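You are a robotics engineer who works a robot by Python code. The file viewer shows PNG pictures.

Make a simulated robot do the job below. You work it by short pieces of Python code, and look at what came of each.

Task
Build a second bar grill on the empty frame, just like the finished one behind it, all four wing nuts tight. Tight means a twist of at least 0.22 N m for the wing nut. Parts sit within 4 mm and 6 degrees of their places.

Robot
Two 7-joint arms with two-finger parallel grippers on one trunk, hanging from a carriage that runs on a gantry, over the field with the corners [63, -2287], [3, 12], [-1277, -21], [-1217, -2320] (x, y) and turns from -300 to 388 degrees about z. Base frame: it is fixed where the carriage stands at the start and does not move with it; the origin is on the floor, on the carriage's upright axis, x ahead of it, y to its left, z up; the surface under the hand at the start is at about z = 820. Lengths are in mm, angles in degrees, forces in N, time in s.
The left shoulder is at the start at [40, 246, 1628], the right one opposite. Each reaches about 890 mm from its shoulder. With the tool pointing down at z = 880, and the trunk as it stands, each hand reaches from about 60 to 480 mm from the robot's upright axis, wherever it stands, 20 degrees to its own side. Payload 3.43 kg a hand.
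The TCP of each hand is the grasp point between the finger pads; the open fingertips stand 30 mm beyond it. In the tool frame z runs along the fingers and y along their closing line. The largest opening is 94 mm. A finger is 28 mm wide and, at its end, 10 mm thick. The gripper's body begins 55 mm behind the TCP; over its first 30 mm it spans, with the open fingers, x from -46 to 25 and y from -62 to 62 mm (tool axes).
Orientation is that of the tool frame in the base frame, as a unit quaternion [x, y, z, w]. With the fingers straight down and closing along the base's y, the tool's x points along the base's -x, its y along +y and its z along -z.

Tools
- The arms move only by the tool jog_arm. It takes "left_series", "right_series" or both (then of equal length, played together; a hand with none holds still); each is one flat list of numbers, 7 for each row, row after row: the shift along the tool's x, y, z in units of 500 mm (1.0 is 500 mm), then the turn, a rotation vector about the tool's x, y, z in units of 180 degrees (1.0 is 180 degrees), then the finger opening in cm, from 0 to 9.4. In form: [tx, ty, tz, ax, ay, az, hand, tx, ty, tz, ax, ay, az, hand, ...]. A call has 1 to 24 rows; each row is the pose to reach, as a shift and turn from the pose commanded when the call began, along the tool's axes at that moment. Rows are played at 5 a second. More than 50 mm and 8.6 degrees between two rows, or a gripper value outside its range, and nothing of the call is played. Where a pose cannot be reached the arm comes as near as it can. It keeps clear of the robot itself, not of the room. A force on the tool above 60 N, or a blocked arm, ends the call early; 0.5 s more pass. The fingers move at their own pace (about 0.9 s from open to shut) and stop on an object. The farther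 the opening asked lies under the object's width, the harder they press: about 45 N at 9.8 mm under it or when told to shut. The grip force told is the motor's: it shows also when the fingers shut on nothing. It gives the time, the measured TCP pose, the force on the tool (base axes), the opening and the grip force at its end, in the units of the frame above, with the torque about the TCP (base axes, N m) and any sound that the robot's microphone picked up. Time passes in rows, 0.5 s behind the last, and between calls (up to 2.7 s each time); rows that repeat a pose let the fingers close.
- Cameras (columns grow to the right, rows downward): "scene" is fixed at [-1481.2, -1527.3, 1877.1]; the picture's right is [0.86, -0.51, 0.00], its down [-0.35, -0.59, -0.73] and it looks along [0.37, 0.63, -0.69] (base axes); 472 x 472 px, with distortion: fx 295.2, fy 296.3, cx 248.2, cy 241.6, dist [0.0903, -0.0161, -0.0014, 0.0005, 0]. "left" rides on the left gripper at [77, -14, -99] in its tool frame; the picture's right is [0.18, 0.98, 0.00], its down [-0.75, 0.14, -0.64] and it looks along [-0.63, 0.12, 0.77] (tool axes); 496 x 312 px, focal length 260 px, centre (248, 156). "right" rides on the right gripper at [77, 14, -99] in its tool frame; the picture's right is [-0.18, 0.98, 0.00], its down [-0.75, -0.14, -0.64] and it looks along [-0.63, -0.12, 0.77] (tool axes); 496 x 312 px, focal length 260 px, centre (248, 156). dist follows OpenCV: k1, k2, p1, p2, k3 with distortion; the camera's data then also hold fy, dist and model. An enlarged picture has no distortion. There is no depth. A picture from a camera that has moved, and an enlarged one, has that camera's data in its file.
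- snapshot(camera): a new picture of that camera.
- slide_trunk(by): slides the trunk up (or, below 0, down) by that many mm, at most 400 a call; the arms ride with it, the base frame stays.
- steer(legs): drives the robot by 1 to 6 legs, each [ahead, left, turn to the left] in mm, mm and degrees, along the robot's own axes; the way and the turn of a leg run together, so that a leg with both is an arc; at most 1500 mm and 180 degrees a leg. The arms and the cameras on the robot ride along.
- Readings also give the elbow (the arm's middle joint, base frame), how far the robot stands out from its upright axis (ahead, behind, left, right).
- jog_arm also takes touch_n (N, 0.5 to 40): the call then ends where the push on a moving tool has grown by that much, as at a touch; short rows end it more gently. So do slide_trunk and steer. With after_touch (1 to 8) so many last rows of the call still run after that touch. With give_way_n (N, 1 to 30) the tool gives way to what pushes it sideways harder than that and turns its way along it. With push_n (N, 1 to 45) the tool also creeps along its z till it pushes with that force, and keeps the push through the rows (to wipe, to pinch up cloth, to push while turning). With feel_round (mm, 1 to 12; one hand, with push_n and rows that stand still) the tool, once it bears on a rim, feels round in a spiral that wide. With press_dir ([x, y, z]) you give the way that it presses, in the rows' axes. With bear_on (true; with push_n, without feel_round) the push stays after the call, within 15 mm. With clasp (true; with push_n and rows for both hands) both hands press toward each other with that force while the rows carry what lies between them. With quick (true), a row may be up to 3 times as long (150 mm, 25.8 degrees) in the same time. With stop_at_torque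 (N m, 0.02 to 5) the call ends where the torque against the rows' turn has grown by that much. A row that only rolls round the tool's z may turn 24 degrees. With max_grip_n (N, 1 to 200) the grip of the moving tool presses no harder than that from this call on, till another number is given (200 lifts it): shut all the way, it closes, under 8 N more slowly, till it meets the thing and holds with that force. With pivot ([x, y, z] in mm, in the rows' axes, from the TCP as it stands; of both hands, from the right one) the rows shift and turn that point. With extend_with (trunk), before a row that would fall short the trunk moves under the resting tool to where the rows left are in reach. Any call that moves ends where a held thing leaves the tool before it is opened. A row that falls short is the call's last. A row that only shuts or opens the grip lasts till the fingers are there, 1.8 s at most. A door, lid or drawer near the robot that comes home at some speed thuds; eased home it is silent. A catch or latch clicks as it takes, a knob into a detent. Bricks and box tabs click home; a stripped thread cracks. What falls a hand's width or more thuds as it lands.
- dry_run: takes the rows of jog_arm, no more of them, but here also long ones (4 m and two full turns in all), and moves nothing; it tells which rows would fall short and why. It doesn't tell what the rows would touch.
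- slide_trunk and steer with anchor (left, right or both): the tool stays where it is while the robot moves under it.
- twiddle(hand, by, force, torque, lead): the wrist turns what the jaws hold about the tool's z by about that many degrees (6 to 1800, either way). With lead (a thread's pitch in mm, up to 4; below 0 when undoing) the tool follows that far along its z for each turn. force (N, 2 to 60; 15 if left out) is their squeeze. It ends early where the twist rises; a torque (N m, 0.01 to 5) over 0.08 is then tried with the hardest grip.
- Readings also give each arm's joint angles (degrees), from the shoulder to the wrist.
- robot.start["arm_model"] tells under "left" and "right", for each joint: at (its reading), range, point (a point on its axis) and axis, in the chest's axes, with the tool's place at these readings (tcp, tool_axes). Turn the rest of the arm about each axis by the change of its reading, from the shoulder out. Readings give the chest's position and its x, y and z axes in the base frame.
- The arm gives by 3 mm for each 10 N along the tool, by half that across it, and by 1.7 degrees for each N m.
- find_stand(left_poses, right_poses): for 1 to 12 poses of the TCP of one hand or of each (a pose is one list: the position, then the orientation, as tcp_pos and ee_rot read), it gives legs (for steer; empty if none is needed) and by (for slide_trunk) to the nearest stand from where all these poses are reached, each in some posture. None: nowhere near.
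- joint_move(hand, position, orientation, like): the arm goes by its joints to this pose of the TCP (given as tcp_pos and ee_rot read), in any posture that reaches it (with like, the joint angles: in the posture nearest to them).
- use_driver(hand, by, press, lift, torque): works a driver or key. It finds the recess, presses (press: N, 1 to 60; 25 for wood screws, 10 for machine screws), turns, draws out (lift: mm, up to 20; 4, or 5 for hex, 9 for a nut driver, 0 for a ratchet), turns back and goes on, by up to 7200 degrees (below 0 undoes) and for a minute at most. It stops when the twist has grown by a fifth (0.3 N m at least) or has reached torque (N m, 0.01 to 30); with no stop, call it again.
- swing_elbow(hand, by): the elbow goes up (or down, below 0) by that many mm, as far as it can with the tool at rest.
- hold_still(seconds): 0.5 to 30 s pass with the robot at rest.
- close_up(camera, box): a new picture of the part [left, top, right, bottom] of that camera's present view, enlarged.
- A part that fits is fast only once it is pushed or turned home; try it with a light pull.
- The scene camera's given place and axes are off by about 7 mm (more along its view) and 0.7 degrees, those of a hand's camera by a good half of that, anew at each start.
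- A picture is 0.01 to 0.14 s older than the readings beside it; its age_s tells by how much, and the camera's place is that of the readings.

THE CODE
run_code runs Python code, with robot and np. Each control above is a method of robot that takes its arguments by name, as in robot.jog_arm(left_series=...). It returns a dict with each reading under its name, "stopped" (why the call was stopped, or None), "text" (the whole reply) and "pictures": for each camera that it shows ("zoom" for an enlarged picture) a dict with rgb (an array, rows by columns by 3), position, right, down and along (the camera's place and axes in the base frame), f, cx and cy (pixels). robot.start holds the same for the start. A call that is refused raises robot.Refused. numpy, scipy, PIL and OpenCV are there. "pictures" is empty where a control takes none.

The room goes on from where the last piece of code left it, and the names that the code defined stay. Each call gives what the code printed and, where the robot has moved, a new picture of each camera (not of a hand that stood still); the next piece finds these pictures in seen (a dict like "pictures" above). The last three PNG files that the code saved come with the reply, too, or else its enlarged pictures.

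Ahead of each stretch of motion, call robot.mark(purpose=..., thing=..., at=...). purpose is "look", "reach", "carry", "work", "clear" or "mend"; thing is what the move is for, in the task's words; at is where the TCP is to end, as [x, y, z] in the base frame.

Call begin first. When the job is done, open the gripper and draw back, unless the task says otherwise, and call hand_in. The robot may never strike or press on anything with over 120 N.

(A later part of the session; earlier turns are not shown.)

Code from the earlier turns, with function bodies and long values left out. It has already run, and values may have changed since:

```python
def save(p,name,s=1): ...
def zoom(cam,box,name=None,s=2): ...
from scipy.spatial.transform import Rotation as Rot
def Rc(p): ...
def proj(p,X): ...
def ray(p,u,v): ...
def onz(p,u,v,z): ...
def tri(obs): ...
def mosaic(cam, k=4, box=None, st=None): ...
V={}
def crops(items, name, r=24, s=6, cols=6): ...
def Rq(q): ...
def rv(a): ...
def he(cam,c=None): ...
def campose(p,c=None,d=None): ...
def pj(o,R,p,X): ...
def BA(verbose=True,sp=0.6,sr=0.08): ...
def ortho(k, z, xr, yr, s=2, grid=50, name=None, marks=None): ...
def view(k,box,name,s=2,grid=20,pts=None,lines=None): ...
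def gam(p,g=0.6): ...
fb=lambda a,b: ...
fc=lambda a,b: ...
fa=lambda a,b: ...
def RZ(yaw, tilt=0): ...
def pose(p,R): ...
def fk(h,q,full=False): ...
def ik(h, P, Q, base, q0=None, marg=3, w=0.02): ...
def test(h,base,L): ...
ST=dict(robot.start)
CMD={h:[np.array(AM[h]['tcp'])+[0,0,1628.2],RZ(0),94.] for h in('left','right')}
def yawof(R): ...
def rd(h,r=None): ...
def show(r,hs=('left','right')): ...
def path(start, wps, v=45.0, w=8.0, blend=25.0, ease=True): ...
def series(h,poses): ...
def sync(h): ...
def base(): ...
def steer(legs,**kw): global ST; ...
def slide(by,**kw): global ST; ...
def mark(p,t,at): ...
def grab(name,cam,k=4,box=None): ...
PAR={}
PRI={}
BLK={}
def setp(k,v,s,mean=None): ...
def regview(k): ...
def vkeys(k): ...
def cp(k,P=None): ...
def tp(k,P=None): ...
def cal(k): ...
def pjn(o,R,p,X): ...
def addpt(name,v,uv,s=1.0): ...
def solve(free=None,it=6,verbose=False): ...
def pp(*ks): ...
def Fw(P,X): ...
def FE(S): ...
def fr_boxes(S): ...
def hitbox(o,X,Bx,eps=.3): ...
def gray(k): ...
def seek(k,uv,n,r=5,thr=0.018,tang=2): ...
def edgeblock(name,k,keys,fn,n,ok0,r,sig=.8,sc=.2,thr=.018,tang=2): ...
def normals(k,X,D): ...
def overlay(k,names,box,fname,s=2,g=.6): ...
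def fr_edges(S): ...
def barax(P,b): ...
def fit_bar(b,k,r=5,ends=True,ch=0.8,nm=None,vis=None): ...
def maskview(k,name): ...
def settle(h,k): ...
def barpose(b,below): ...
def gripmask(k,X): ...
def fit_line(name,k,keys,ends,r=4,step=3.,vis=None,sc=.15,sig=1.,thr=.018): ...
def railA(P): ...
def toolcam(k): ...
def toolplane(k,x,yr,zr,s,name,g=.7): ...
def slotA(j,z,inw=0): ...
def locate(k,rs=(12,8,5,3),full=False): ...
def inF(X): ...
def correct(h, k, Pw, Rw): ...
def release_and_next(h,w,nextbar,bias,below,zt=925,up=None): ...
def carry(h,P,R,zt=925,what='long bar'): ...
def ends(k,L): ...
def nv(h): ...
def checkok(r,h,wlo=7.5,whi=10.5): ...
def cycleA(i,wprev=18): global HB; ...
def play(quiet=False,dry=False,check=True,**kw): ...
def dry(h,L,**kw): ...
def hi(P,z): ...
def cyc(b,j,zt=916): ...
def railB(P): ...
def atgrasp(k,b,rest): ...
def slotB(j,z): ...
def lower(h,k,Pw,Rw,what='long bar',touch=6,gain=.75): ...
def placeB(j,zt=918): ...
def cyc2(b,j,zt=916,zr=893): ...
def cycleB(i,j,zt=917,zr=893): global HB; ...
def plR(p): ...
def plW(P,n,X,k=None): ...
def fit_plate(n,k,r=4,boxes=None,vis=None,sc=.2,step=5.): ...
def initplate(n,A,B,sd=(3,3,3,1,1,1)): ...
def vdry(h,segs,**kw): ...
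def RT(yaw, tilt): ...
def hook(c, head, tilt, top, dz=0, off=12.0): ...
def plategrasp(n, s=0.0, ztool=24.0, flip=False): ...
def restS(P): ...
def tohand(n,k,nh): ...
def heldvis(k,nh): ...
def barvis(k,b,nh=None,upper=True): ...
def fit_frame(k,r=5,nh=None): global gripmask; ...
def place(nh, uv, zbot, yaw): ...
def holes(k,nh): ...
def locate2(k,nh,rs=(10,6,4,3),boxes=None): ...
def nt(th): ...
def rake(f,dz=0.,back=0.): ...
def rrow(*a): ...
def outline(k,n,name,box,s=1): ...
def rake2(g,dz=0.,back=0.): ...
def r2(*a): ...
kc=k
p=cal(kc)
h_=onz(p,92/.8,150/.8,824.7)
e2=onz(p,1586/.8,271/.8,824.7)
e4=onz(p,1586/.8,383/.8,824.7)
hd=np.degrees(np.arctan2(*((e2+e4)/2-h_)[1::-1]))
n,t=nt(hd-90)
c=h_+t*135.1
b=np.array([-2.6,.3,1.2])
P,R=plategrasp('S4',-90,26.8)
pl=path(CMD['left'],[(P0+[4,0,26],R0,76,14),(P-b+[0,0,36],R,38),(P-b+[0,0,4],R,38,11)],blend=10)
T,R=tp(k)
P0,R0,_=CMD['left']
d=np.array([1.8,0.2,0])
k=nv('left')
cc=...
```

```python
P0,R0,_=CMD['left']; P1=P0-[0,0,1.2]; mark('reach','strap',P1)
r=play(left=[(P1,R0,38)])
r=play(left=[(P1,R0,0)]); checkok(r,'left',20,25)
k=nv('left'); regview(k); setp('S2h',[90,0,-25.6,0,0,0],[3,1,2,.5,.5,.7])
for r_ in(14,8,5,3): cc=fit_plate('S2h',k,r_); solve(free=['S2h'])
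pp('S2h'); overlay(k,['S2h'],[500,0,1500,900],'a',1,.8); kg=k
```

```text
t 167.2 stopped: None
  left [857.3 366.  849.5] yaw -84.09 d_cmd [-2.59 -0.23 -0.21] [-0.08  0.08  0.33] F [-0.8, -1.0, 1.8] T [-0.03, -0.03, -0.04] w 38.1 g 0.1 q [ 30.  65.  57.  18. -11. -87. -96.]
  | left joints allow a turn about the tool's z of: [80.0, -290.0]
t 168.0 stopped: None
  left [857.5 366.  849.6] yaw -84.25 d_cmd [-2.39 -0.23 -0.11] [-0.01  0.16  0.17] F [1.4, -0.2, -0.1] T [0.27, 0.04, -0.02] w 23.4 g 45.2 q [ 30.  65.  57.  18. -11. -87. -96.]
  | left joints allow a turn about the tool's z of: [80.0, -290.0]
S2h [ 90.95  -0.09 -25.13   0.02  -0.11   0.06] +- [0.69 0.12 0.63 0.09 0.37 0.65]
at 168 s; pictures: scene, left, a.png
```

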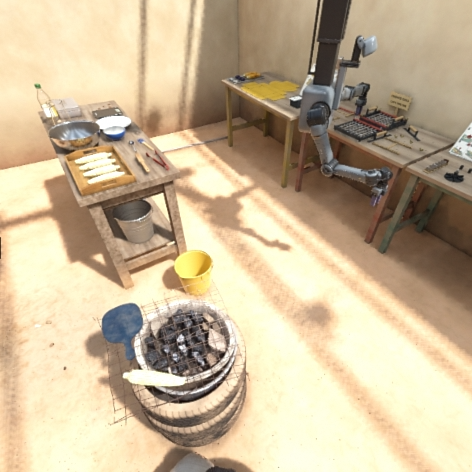

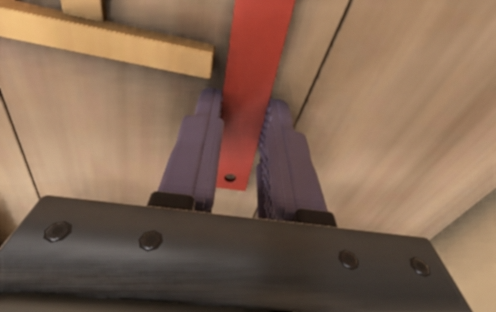

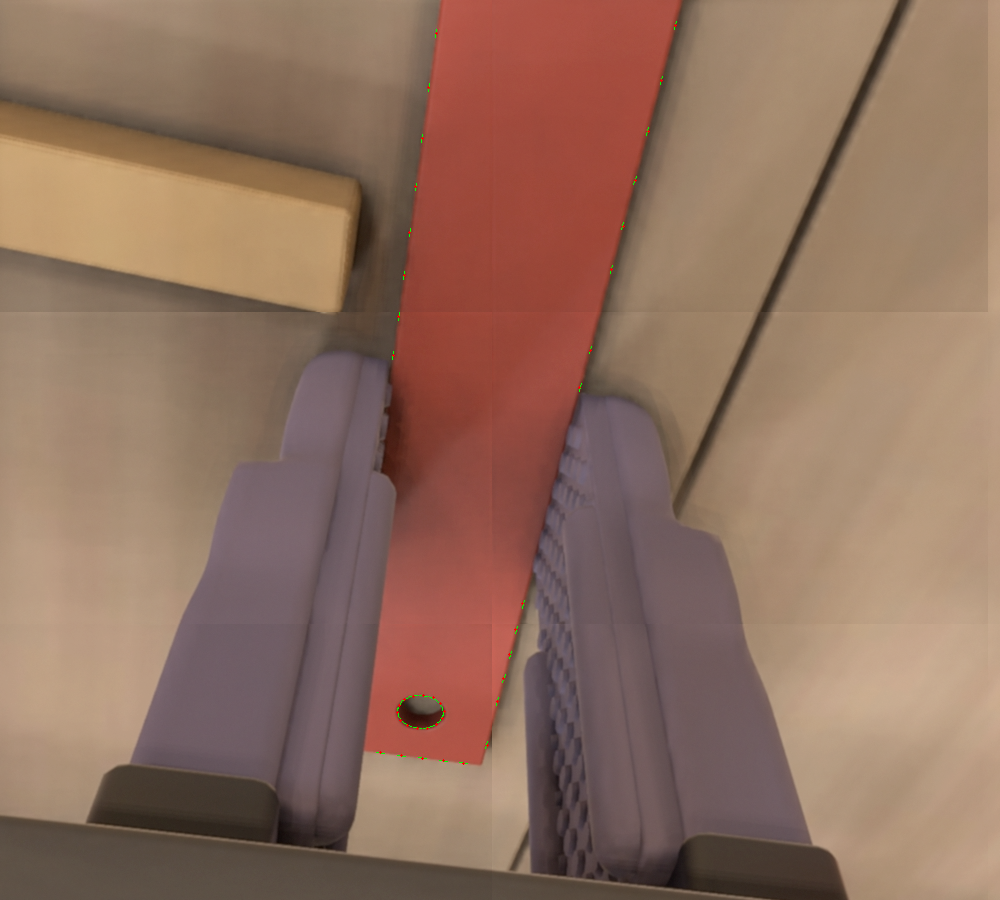

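```python
P,R=place('S2h',(-112.1,0),PAR['F'][2]+26,90); print(P,yawof(R)); P0,R0,_=CMD['left']
for hd,z in((-54.3,1480),(-54.3,1440),(-40,1430),(-25,1400)):
    print(hd,z); vdry('left',[((-54.3,z),[(P0+[0,0,z-1184.6],R0),(np.array([640,200,1020.]),R0)]),((hd,z),[(hi(P,935),R),(P,R),(P-[0,0,24],R),(hi(P,940),R)])])
```

```text
[469.77  13.54 909.33] -88.58371359030133
-54.3 1480
6 every row is in reach
-54.3 1440
6 every row is in reach
-40 1430
6 every row is in reach
-25 1400
6 left hand would fall short: row 2, 3 (row 2: joint 6 at its end (1 is at the shoulder); short by 66.0 mm and 0.0 degrees; another posture of the arm reaches the last pose; with extend_with the robot looks for a place from which the rows are in reach)
at 168 s; pictures: scene
```

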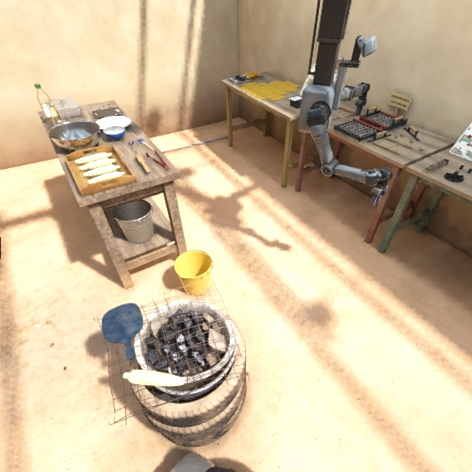

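```python
mark('carry','strap',P)
r=slide(270)
k=nv('left'); regview(k); print('before',PAR['S2h'])
for q in [q for q in BLK if isinstance(q,tuple) and q[0]=='e' and q[1]=='S2h']: del BLK[q]
setp('S2h',PAR['S2h'].copy(),[1,1,2,.5,2,1])
for r_ in(14,8,5,3): cc=fit_plate('S2h',k,r_,step=2.5); solve(free=['S2h'])
pp('S2h'); overlay(k,['S2h'],[500,0,1500,900],'a',1,.8); zoom('scene',[325,55,385,105],'b');
```

```text
t 172.0 stopped: None
  left [ 857.6  366.6 1119.1] yaw -84.00 d_cmd [-2.29  0.37 -0.61] [-0.01  0.16  0.41] F [-0.4, -0.1, -2.9] T [-0.2, -0.04, 0.02] w 23.4 g 44.7 q [ 29.  65.  58.  18. -12. -87. -95.]
  right [  70.5 -583.5 1006.6] yaw -81.89 d_cmd [ 0.1 -0.9 -0.3] [-0.09  0.08  0.  ] F [0.2, 1.0, 0.0] T [0.01, 0.01, -0.01] w 36.4 g 0.1 q [  19.   -6.   21.   86.  -44. -107.   52.]
(0.4, 3.0, -54.3, 1453.8)
before [ 90.95  -0.09 -25.13   0.02  -0.11   0.06]
S2h [ 91.19  -0.14 -25.86   0.01   0.31   0.06] +- [0.64 0.1  0.62 0.08 0.42 0.87]
at 172 s; pictures: scene, right, left, a.png, b.png
```

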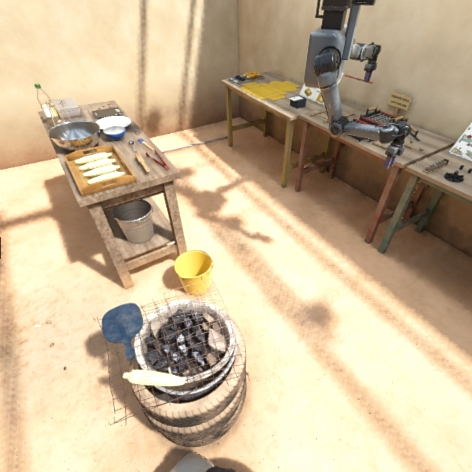

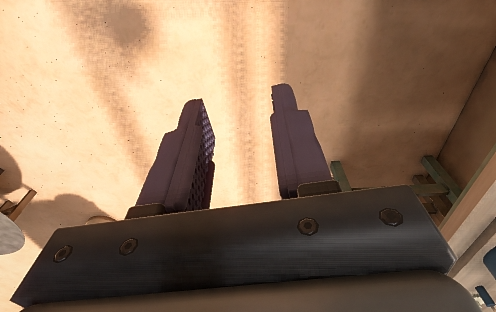

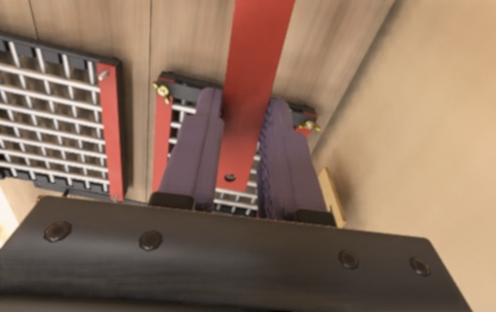

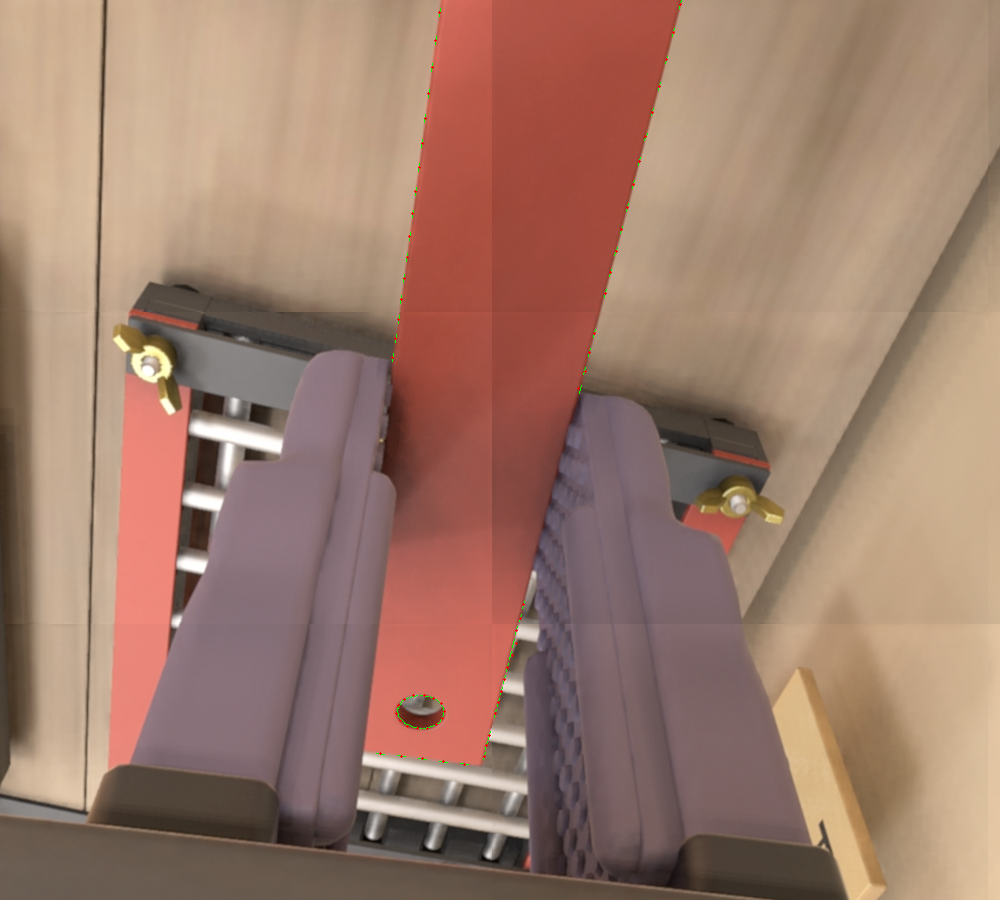

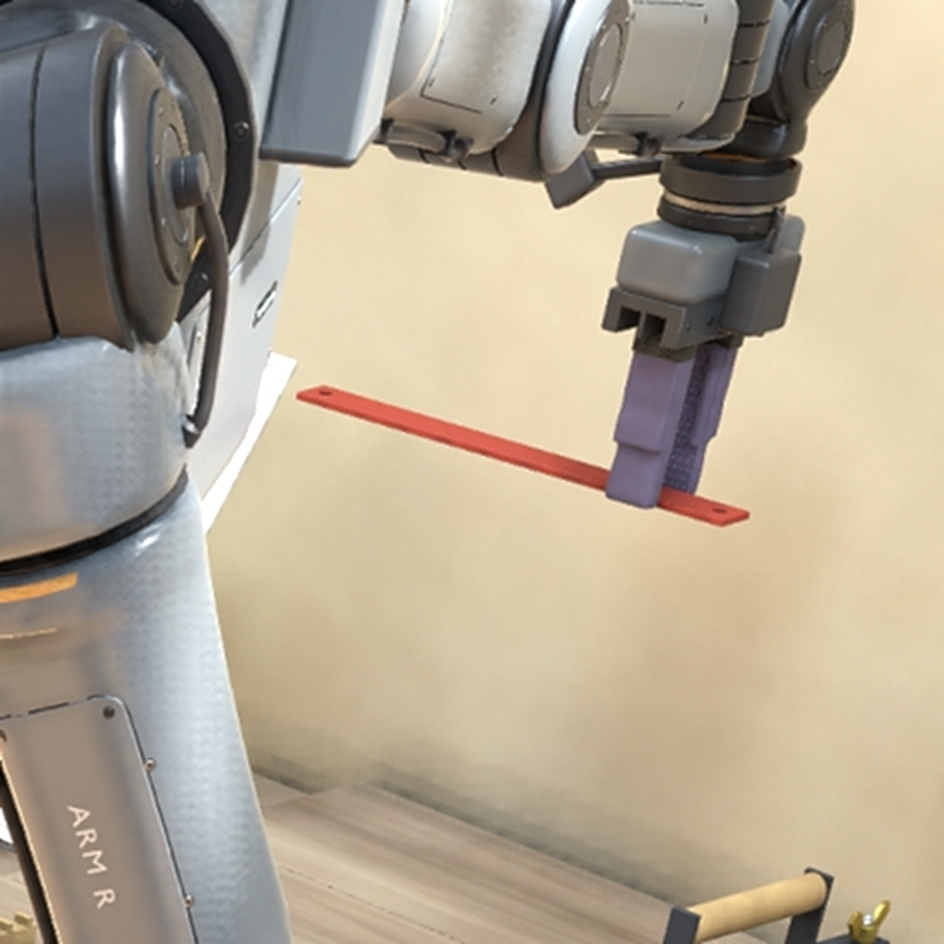

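```python
import inspect
print(CMD['left'][0], yawof(CMD['left'][1]), CMD['left'][2])
print(CMD['right'][0], yawof(CMD['right'][1]), CMD['right'][2])
print({k:v for k,v in ST.items() if k not in ('pictures','text')})
print(PAR.keys())
```

```text
[ 859.89  366.23 1119.71] -84.41216673917536 0
[  70.4 -582.6 1006.9] -81.88672698164096 36.0
{'stopped': None, 'time_s': 172.0, 'left_tcp_pos': [857.6, 366.6, 1119.1], 'left_ee_rot': [0.669, 0.743, -0.001, -0.001], 'left_ft_force': [-0.4, -0.1, -2.9], 'left_wrist_torque': [-0.2, -0.04, 0.02], 'left_gripper_width': 23.4, 'left_gripper_force': 44.7, 'left_joint angles': [29.2, 65.3, 57.6, 18.2, -11.9, -86.9, -95.3], 'left_elbow': [522.9, 239.7, 1361.3], 'right_tcp_pos': [70.5, -583.5, 1006.6], 'right_ee_rot': [0.655, 0.755, 0.001, -0.001], 'right_ft_force': [0.2, 1.0, 0.0], 'right_wrist_torque': [0.01, 0.01, -0.01], 'right_gripper_width': 36.4, 'right_gripper_force': 0.1, 'right_joint angles': [19.1, -5.7, 20.6, 86.1, -43.9, -107.0, 52.5], 'right_elbow': [-77.1, -273.4, 1141.1], 'trunk travel left (down, up)': [-608.0, 173.0], 'robot x, y, heading': [0.4, 3.0, -54.3], 'stands out': [565.0, 94.0, 964.0, 371.0], 'chest position': [-0.3, -0.8, 1453.8], 'chest axes': [[0.5867, -0.8098, 0.0], [0.8098, 0.5867, -0.0002], [0.0002, 0.0001, 1.0]]}
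dict_keys(['left', 'right', 'scene', 'dL0', 'dR0', 'dL1', 'dR1', 'dL2', 'dL3', 'dR3', 'pnutA', 'pnutB', 'pnutC', 'pnutD', 'ph1n', 'ph1f', 'ph2a', 'psFR', 'psFL', 'ps1a', 'ps1b', 'ps2a', 'pmNL', 'pmFL', 'ptc', 'pcFLi', 'pbFL', 'pbFR', 'gscrO', 'gscrI', 'gtipN', 'gtipF', 'ph2b', 'psNL', 'pmNR', 'F', 'FS', 'RA', 'RB', 'A0', 'A1', 'A2', 'A3', 'A4', 'A5', 'B0', 'B1', 'B2', 'B3', 'B4', 'B5', 'B6', 'KA', 'dL4', 'dL5', 'dL6', 'dL7', 'dL8', 'dL9', 'dL10', 'dL11', 'dL12', 'dL13', 'dL14', 'dL15', 'dL16', 'dL17', 'dL18', 'dL19', 'dL20', 'dL21', 'dL23', 'dR24', 'KB', 'dR25', 'dR26', 'dR27', 'dR28', 'dR29', 'dR30', 'dR31', 'dR32', 'dR33', 'dR34', 'dR35', 'dR36', 'dR37', 'dR38', 'dR39', 'dR40', 'dR41', 'dR42', 'dR43', 'dR44', 'dR45', 'SS', 'HS', 'S1', 'S2', 'H1', 'H2', 'dL48', 'KS', 'dL49', 'S1h', 'RC', 'RD', 'C0', 'C1', 'C2', 'C3', 'C4', 'C5', 'C6', 'D0', 'D1', 'D2', 'D3', 'D4', 'D5', 'dR46', 'dL50', 'dL51', 'dL53', 'dL54', 'dL55', 'S3', 'dL56', 'S4', 'dL57', 'S2h', 'dL58', 'dL59', 'dL60'])
at 172 s; pictures: none, as the robot has not moved
```

```python
import dis
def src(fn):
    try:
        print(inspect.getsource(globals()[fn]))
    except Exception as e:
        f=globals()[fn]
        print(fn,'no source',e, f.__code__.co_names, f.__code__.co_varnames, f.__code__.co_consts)
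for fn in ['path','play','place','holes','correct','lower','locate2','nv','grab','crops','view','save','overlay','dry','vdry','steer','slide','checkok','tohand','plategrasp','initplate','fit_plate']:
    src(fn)
```

```text
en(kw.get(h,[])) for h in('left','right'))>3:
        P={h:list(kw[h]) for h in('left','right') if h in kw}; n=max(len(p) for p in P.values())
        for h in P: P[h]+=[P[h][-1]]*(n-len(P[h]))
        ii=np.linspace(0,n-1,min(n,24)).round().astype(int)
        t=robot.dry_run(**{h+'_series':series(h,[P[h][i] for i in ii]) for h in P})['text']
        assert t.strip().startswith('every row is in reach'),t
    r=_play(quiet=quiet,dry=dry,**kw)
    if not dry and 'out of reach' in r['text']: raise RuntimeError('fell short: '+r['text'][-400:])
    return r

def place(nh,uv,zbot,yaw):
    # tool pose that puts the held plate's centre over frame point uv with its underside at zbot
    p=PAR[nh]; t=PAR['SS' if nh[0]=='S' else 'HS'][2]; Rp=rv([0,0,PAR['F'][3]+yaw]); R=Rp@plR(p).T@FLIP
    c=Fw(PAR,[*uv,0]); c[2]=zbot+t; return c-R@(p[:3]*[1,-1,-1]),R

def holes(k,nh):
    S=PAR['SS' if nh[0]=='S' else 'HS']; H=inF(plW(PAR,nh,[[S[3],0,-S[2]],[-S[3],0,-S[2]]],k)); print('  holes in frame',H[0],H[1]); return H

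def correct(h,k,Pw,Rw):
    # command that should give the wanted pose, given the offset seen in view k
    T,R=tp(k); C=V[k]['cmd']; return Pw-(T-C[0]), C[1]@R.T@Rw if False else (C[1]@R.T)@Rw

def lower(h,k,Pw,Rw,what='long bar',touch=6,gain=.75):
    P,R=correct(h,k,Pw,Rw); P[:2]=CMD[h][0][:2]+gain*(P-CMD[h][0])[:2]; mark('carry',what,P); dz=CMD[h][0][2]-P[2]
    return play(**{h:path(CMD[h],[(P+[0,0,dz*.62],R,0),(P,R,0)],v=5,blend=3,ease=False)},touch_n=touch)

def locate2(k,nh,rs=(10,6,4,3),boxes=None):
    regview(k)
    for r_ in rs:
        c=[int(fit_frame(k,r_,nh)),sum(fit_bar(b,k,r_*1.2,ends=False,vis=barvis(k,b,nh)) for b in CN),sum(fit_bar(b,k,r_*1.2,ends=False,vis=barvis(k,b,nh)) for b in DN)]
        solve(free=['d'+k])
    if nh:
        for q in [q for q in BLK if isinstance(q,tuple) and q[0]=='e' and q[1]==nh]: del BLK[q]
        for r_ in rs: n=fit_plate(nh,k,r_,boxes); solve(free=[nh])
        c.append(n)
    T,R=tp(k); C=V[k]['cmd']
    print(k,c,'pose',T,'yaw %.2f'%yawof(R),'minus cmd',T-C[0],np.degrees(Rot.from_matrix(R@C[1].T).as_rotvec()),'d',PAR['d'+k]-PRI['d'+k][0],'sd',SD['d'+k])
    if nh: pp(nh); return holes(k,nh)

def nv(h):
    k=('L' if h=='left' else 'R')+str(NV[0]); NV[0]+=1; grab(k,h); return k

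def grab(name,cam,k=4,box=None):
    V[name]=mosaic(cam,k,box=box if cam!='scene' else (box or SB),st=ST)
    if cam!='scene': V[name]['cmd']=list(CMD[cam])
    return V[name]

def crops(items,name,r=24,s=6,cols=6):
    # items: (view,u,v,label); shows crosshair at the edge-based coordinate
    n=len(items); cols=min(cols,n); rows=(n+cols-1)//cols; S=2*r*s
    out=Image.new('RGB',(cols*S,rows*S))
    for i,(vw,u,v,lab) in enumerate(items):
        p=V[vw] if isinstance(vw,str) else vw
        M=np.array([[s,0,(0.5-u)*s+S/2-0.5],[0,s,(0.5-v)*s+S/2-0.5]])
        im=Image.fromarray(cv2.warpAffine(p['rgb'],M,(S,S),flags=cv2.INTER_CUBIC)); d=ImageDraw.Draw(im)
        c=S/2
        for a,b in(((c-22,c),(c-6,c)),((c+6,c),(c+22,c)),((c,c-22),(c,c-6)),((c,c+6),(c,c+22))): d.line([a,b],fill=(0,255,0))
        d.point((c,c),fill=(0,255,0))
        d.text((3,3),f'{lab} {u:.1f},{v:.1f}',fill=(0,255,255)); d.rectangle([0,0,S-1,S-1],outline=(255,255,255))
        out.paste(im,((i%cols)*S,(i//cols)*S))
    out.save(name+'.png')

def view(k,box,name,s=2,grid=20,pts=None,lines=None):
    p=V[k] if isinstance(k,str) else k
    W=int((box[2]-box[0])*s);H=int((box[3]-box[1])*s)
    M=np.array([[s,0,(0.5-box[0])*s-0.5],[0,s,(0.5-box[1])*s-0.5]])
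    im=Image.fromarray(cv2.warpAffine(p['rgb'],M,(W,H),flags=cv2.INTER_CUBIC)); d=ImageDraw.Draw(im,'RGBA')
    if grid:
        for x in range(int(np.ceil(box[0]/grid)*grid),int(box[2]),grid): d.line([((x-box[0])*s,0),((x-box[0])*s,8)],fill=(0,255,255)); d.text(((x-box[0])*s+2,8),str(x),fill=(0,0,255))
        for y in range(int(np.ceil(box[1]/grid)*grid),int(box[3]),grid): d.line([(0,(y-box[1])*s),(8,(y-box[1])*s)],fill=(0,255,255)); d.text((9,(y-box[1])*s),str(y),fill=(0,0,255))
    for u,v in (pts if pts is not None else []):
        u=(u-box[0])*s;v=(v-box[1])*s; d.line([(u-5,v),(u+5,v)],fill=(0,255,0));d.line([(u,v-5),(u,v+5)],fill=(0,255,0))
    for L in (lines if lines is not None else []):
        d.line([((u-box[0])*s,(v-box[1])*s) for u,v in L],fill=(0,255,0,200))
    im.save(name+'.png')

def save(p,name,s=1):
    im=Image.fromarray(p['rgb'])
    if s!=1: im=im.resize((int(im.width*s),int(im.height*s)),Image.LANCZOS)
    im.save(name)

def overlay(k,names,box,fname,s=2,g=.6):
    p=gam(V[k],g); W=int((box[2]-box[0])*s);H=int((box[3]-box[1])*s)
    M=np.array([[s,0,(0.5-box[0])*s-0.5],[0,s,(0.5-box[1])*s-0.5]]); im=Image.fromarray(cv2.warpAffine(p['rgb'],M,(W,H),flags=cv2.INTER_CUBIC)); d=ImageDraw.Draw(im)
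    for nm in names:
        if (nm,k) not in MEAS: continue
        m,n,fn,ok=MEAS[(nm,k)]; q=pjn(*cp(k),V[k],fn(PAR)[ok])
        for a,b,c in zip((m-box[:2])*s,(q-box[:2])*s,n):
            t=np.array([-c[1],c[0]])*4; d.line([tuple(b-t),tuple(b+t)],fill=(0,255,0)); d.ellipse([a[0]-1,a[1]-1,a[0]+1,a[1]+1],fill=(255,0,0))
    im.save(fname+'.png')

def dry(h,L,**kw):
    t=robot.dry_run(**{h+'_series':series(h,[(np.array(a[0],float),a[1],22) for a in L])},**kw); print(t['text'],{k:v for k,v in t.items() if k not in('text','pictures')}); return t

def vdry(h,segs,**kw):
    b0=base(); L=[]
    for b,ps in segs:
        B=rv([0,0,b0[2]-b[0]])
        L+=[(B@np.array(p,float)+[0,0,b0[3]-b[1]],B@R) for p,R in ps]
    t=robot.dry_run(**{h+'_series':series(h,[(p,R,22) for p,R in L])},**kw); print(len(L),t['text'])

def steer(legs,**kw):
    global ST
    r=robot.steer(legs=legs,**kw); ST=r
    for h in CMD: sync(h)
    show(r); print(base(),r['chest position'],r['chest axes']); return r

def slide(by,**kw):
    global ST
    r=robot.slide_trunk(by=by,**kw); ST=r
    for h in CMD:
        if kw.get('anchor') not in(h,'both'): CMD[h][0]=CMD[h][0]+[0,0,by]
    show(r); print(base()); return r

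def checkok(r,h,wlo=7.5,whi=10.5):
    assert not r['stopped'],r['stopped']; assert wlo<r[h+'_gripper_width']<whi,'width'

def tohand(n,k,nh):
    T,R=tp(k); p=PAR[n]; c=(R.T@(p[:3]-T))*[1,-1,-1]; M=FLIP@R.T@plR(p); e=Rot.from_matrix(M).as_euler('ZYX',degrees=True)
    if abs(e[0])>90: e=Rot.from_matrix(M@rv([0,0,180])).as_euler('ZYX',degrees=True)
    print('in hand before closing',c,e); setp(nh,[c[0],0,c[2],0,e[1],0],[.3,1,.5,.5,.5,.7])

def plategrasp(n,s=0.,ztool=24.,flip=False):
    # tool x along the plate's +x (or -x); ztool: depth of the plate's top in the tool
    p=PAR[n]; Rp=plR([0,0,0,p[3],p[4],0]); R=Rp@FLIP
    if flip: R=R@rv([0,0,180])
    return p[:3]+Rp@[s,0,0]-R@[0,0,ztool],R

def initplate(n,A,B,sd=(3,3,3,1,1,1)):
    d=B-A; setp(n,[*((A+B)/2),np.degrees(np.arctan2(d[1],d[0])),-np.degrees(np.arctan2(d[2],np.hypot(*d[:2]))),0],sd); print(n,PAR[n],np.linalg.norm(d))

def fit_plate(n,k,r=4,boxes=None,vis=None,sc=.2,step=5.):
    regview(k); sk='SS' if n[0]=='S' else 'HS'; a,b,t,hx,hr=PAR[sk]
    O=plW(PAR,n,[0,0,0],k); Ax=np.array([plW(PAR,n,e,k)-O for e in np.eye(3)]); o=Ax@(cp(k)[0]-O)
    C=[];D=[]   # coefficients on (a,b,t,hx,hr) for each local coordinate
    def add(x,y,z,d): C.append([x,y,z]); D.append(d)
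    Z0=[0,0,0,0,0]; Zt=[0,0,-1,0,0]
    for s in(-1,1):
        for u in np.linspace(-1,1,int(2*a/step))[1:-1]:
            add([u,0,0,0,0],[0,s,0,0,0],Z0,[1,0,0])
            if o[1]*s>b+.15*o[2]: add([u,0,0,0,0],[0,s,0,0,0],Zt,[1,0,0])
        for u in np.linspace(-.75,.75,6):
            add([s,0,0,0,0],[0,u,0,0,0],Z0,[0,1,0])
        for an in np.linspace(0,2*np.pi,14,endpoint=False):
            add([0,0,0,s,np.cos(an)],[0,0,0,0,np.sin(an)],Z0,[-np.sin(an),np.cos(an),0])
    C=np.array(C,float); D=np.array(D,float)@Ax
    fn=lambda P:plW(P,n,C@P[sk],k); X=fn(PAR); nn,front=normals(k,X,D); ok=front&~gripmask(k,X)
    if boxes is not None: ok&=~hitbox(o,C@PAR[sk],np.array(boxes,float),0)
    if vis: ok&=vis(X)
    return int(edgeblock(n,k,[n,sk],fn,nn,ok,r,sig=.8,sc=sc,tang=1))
at 172 s; pictures: none, as the robot has not moved
```

```python
g=grab('Sx','scene'); print(g['rgb'].shape); save(g,'sx.png',2)
r=robot.snapshot(camera='scene'); save(r['pictures']['scene'],'sc.png',2)
```

```text
(1032, 1030, 3)
at 172 s; pictures: sc.png
```

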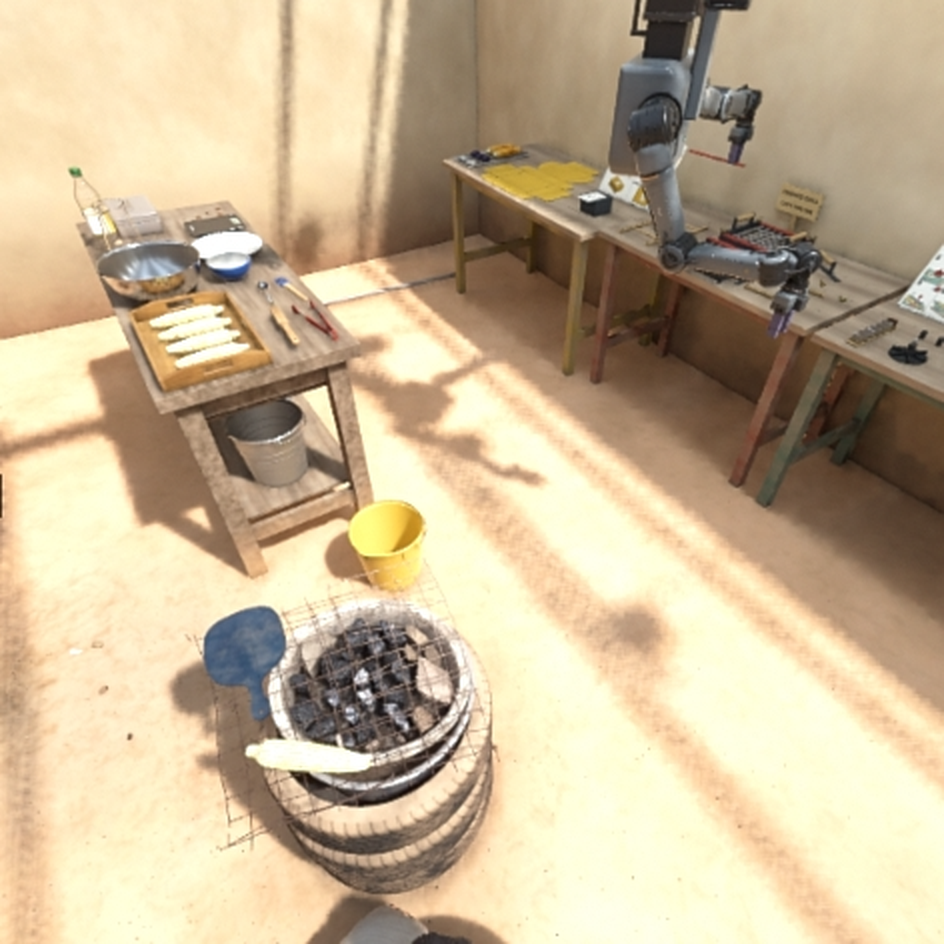

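```python
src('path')
save(g,'sx.png',1)
P,R=place('S2h',(-112.1,0),PAR['F'][2]+26,90); print(P,yawof(R), PAR['S2h'])
pp_=path(CMD['left'],[(np.array([640,200,1020.]),R,0),(hi(P,935),R,0),(P+[0,0,3],R,0,12)],v=45)
for p in pp_: print(p[0],round(yawof(p[1]),1))
play(left=pp_,dry=True)
```

```text
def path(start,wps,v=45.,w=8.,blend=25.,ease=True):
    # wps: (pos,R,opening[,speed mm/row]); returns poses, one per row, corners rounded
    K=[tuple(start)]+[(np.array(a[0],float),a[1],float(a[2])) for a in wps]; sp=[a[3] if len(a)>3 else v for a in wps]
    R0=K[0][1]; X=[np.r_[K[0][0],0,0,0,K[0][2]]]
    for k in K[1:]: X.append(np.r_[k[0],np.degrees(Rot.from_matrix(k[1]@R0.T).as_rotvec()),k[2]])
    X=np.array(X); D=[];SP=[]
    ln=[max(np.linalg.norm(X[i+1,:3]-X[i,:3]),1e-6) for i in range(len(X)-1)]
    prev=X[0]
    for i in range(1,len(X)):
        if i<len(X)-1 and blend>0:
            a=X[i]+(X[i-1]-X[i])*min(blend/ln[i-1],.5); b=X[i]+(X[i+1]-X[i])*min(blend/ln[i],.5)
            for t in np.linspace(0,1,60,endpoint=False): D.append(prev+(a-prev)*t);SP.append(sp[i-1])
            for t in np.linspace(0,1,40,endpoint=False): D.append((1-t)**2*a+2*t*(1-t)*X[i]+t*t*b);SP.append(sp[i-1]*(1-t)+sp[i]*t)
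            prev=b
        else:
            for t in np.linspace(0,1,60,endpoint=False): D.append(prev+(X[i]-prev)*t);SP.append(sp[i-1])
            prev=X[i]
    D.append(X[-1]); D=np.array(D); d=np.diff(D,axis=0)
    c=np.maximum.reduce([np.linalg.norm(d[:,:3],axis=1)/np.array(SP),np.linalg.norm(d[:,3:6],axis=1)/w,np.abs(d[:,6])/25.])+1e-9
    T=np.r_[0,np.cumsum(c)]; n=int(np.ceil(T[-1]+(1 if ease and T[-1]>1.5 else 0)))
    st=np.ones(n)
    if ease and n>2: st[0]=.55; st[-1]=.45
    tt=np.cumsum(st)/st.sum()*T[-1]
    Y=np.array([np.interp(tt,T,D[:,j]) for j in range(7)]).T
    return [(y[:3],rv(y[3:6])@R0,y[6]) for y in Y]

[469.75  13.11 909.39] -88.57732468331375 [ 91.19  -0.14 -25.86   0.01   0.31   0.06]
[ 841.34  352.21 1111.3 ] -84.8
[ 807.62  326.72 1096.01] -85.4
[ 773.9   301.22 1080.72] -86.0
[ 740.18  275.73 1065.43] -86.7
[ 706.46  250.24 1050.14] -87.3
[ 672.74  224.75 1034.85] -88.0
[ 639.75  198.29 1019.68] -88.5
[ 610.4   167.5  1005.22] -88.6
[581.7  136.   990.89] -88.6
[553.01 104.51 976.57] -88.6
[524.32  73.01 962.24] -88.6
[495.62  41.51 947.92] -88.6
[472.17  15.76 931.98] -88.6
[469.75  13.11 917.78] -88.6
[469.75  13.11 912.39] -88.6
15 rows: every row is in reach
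at 172 s; pictures: scene, sx.png
```

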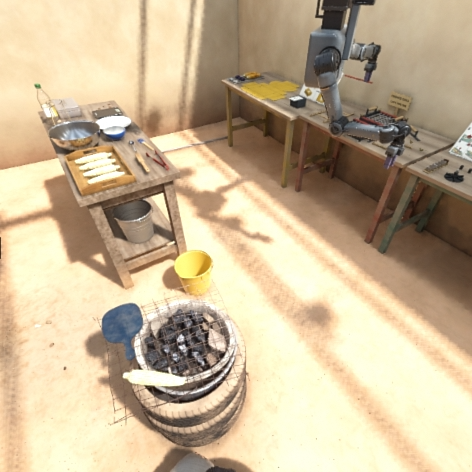

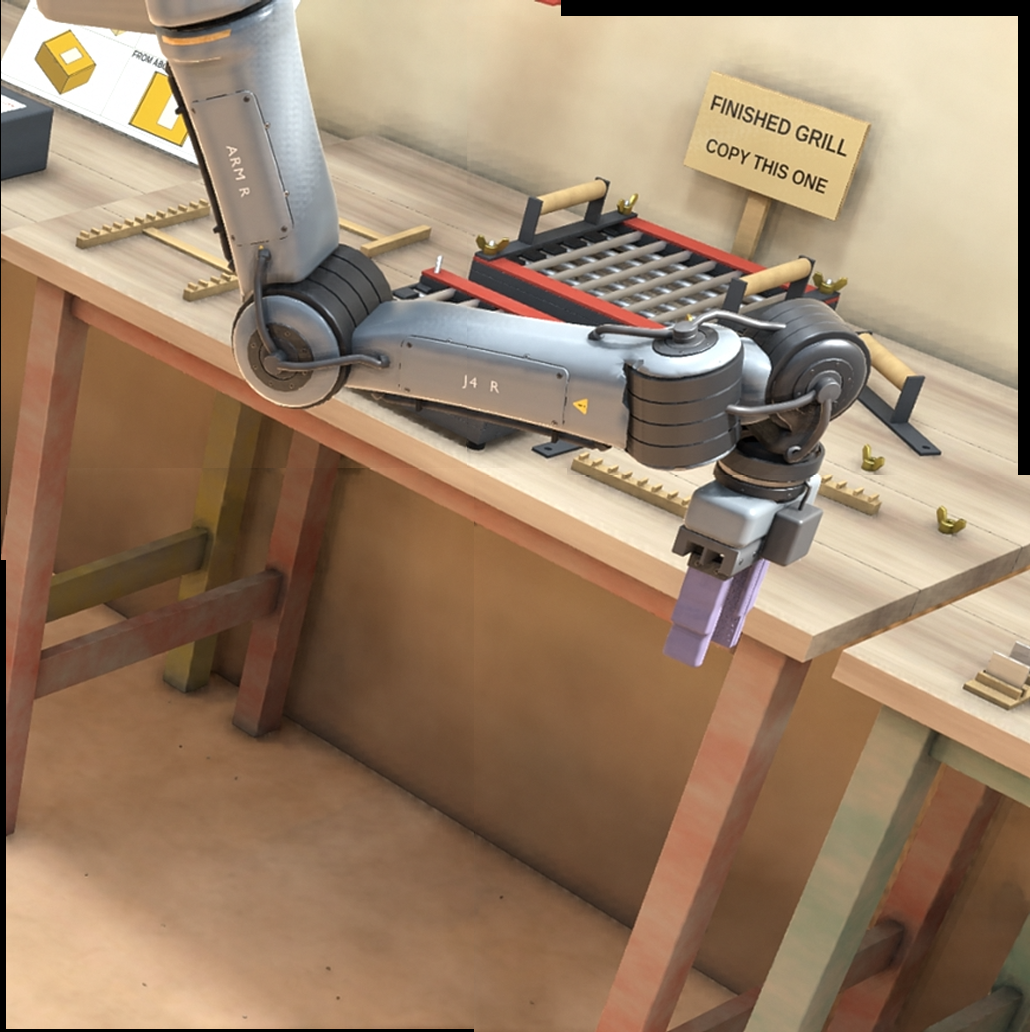

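```python
P,R=place('S2h',(-112.1,0),PAR['F'][2]+28,90)
mark('carry','strap',P-[0,0,26])
pp_=path(CMD['left'],[(np.array([640,200,1025.]),R,0),(hi(P,945),R,0),(P+[0.8,-0.3,0],R,0,10)],v=45)
r=play(left=pp_)
k=nv('left'); H=locate2(k,'S2h'); save(V[k],'a.png',0.6)
```

```text
t 176.6 stopped: None
  left [469.9  14.7 912. ] yaw -88.38 d_cmd [-0.65  1.89  0.61] [ 0.01 -0.11  0.2 ] F [-0.6, -0.3, -2.4] T [-0.16, -0.01, 0.0] w 23.4 g 45.3 q [-18. -12.  32. 112.  -5. -91. -63.]
  | left joints allow a turn about the tool's z of: [40.0, -290.0]
L61 [66, 114, 54, 41] pose [469.07  12.8  912.09] yaw -88.43 minus cmd [-1.48 -0.01  0.7 ] [-0.01 -0.09  0.15] d [ 0.23 -0.88 -0.02  0.05  0.06 -0.03] sd [0.13 0.11 0.2  0.07 0.05 0.04]
S2h [ 91.3   -0.27 -25.31  -0.06   0.07   0.06] +- [0.68 0.13 0.77 0.1  0.46 0.87]
  holes in frame [-113.02  134.94   29.78] [-112.67 -135.28   28.69]
at 177 s; pictures: scene, left, a.png
```

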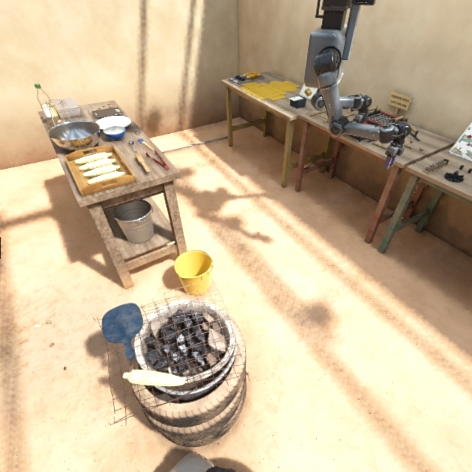

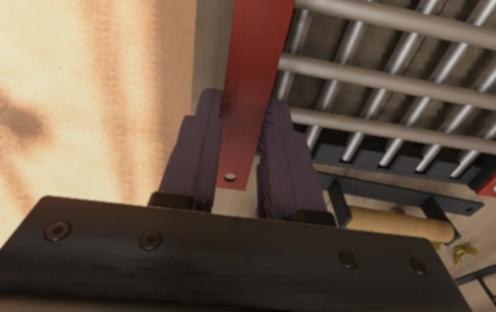

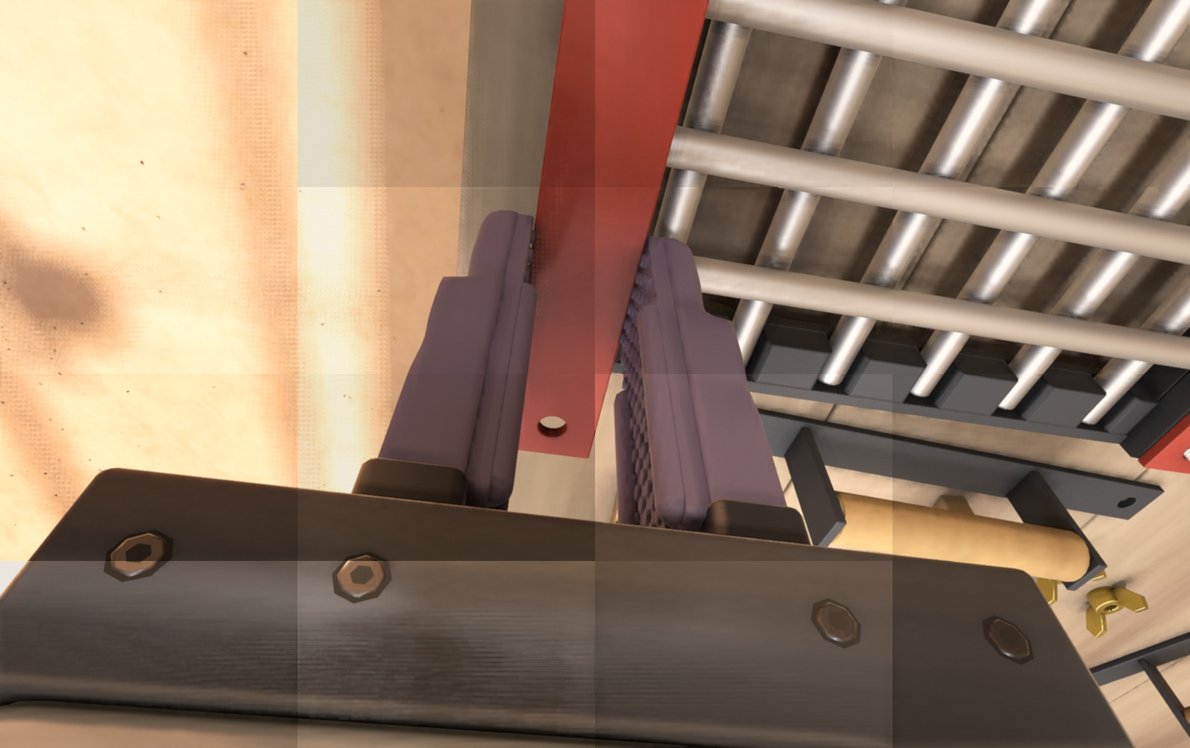

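```python
P0,R0,_=CMD['left']; P0=P0.copy()
dxy=np.array([0.55,0.1,0])
rows=[(P0+dxy-[0,0,d],R0,0) for d in (2.5,4.5,6.5,8.5,11,14,18,22,25,26.3)]
mark('carry','strap',rows[-1][0])
r=play(left=rows,touch_n=3.5)
if r['stopped']: sync('left')
k=nv('left'); H=locate2(k,'S2h'); save(V[k],'a.png',0.6)
```

```text
t 179.1 stopped: None
  left [469.5  14.1 886.3] yaw -88.54 d_cmd [-1.6   1.19  1.21] [ 0.01 -0.11  0.04] F [0.5, -0.2, -2.5] T [-0.19, 0.0, 0.01] w 23.4 g 45.0 q [-18. -11.  31. 108.  -5. -87. -62.]
  | left joints allow a turn about the tool's z of: [180.0, -310.0]
L62 [63, 98, 38, 40] pose [468.63  13.27 885.94] yaw -88.48 minus cmd [-2.47  0.36  0.86] [ 0.01 -0.06  0.1 ] d [-0.09 -0.77 -0.09  0.05  0.04 -0.02] sd [0.13 0.08 0.18 0.07 0.05 0.04]
S2h [ 90.91  -0.26 -25.07  -0.06  -0.13   0.02] +- [0.69 0.13 0.78 0.09 0.47 0.88]
  holes in frame [-113.27  135.03    4.4 ] [-113.15 -135.18    2.31]
at 179 s; pictures: scene, left, a.png
```

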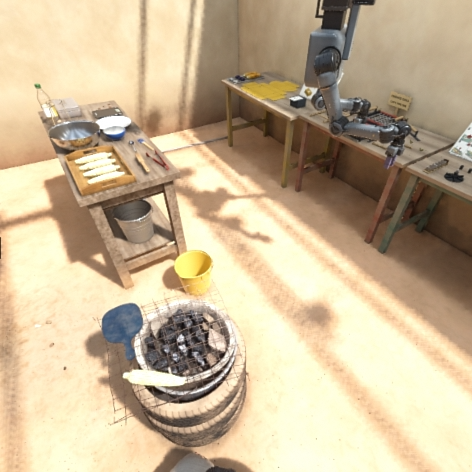

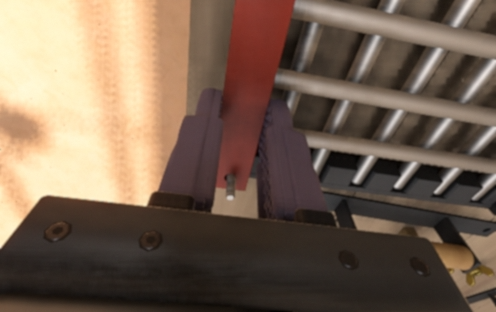

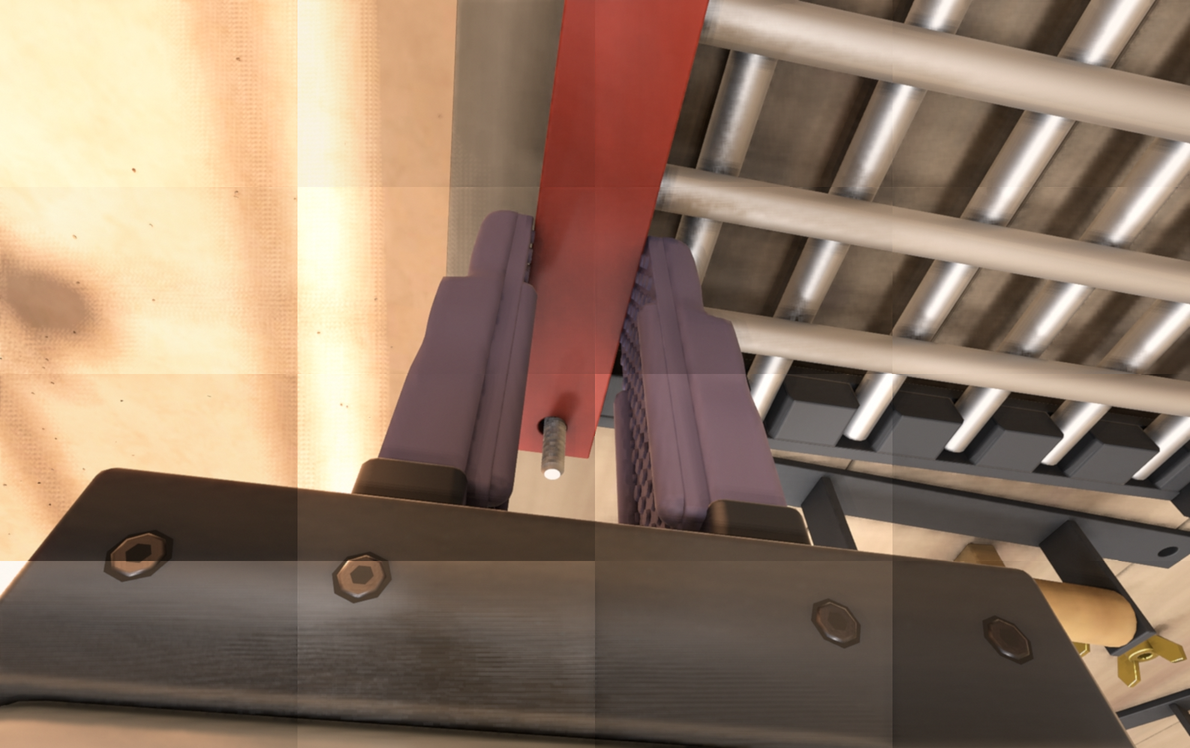

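```python
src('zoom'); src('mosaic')
c=cal(k); S=[Fw(PAR,[-112.1,-135.15,z]) for z in (5,10,15,22)]
print(proj(c,S))
z=robot.close_up(camera='left',box=[206,160,256,210])['pictures']['zoom']; print(z['rgb'].shape); save(z,'a.png',3)
```

```text
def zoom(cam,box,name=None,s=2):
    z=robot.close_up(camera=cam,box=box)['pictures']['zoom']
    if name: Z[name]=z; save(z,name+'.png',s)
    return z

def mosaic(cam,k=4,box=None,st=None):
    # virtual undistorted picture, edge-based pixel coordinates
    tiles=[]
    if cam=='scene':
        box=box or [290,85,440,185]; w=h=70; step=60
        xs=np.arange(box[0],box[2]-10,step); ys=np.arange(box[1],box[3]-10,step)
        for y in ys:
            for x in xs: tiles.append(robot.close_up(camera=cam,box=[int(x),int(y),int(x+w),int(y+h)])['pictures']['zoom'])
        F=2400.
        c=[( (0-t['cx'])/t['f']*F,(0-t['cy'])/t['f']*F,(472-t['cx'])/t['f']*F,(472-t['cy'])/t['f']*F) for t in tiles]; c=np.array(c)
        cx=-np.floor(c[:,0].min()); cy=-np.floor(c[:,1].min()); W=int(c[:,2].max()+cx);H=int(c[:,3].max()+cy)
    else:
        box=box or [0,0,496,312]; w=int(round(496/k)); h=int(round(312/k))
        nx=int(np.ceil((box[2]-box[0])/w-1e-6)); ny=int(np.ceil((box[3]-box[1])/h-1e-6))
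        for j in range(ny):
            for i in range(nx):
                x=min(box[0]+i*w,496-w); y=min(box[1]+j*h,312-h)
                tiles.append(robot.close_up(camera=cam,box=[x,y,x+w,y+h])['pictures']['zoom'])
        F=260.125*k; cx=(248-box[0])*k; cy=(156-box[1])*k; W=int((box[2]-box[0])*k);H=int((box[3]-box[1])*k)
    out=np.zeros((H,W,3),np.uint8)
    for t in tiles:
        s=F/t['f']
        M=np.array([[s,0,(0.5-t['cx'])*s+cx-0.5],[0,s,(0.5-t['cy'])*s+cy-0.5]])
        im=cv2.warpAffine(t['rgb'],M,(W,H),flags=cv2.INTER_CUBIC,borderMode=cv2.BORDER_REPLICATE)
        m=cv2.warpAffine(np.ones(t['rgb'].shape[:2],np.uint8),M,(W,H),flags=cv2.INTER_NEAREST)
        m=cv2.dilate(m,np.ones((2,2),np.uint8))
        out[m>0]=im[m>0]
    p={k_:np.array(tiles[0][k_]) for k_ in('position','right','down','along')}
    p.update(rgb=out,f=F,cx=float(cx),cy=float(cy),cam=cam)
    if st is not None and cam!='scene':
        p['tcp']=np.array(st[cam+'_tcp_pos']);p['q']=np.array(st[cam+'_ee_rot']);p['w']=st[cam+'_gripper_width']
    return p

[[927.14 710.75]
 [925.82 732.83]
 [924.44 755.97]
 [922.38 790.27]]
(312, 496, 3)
at 179 s; pictures: a.png
```

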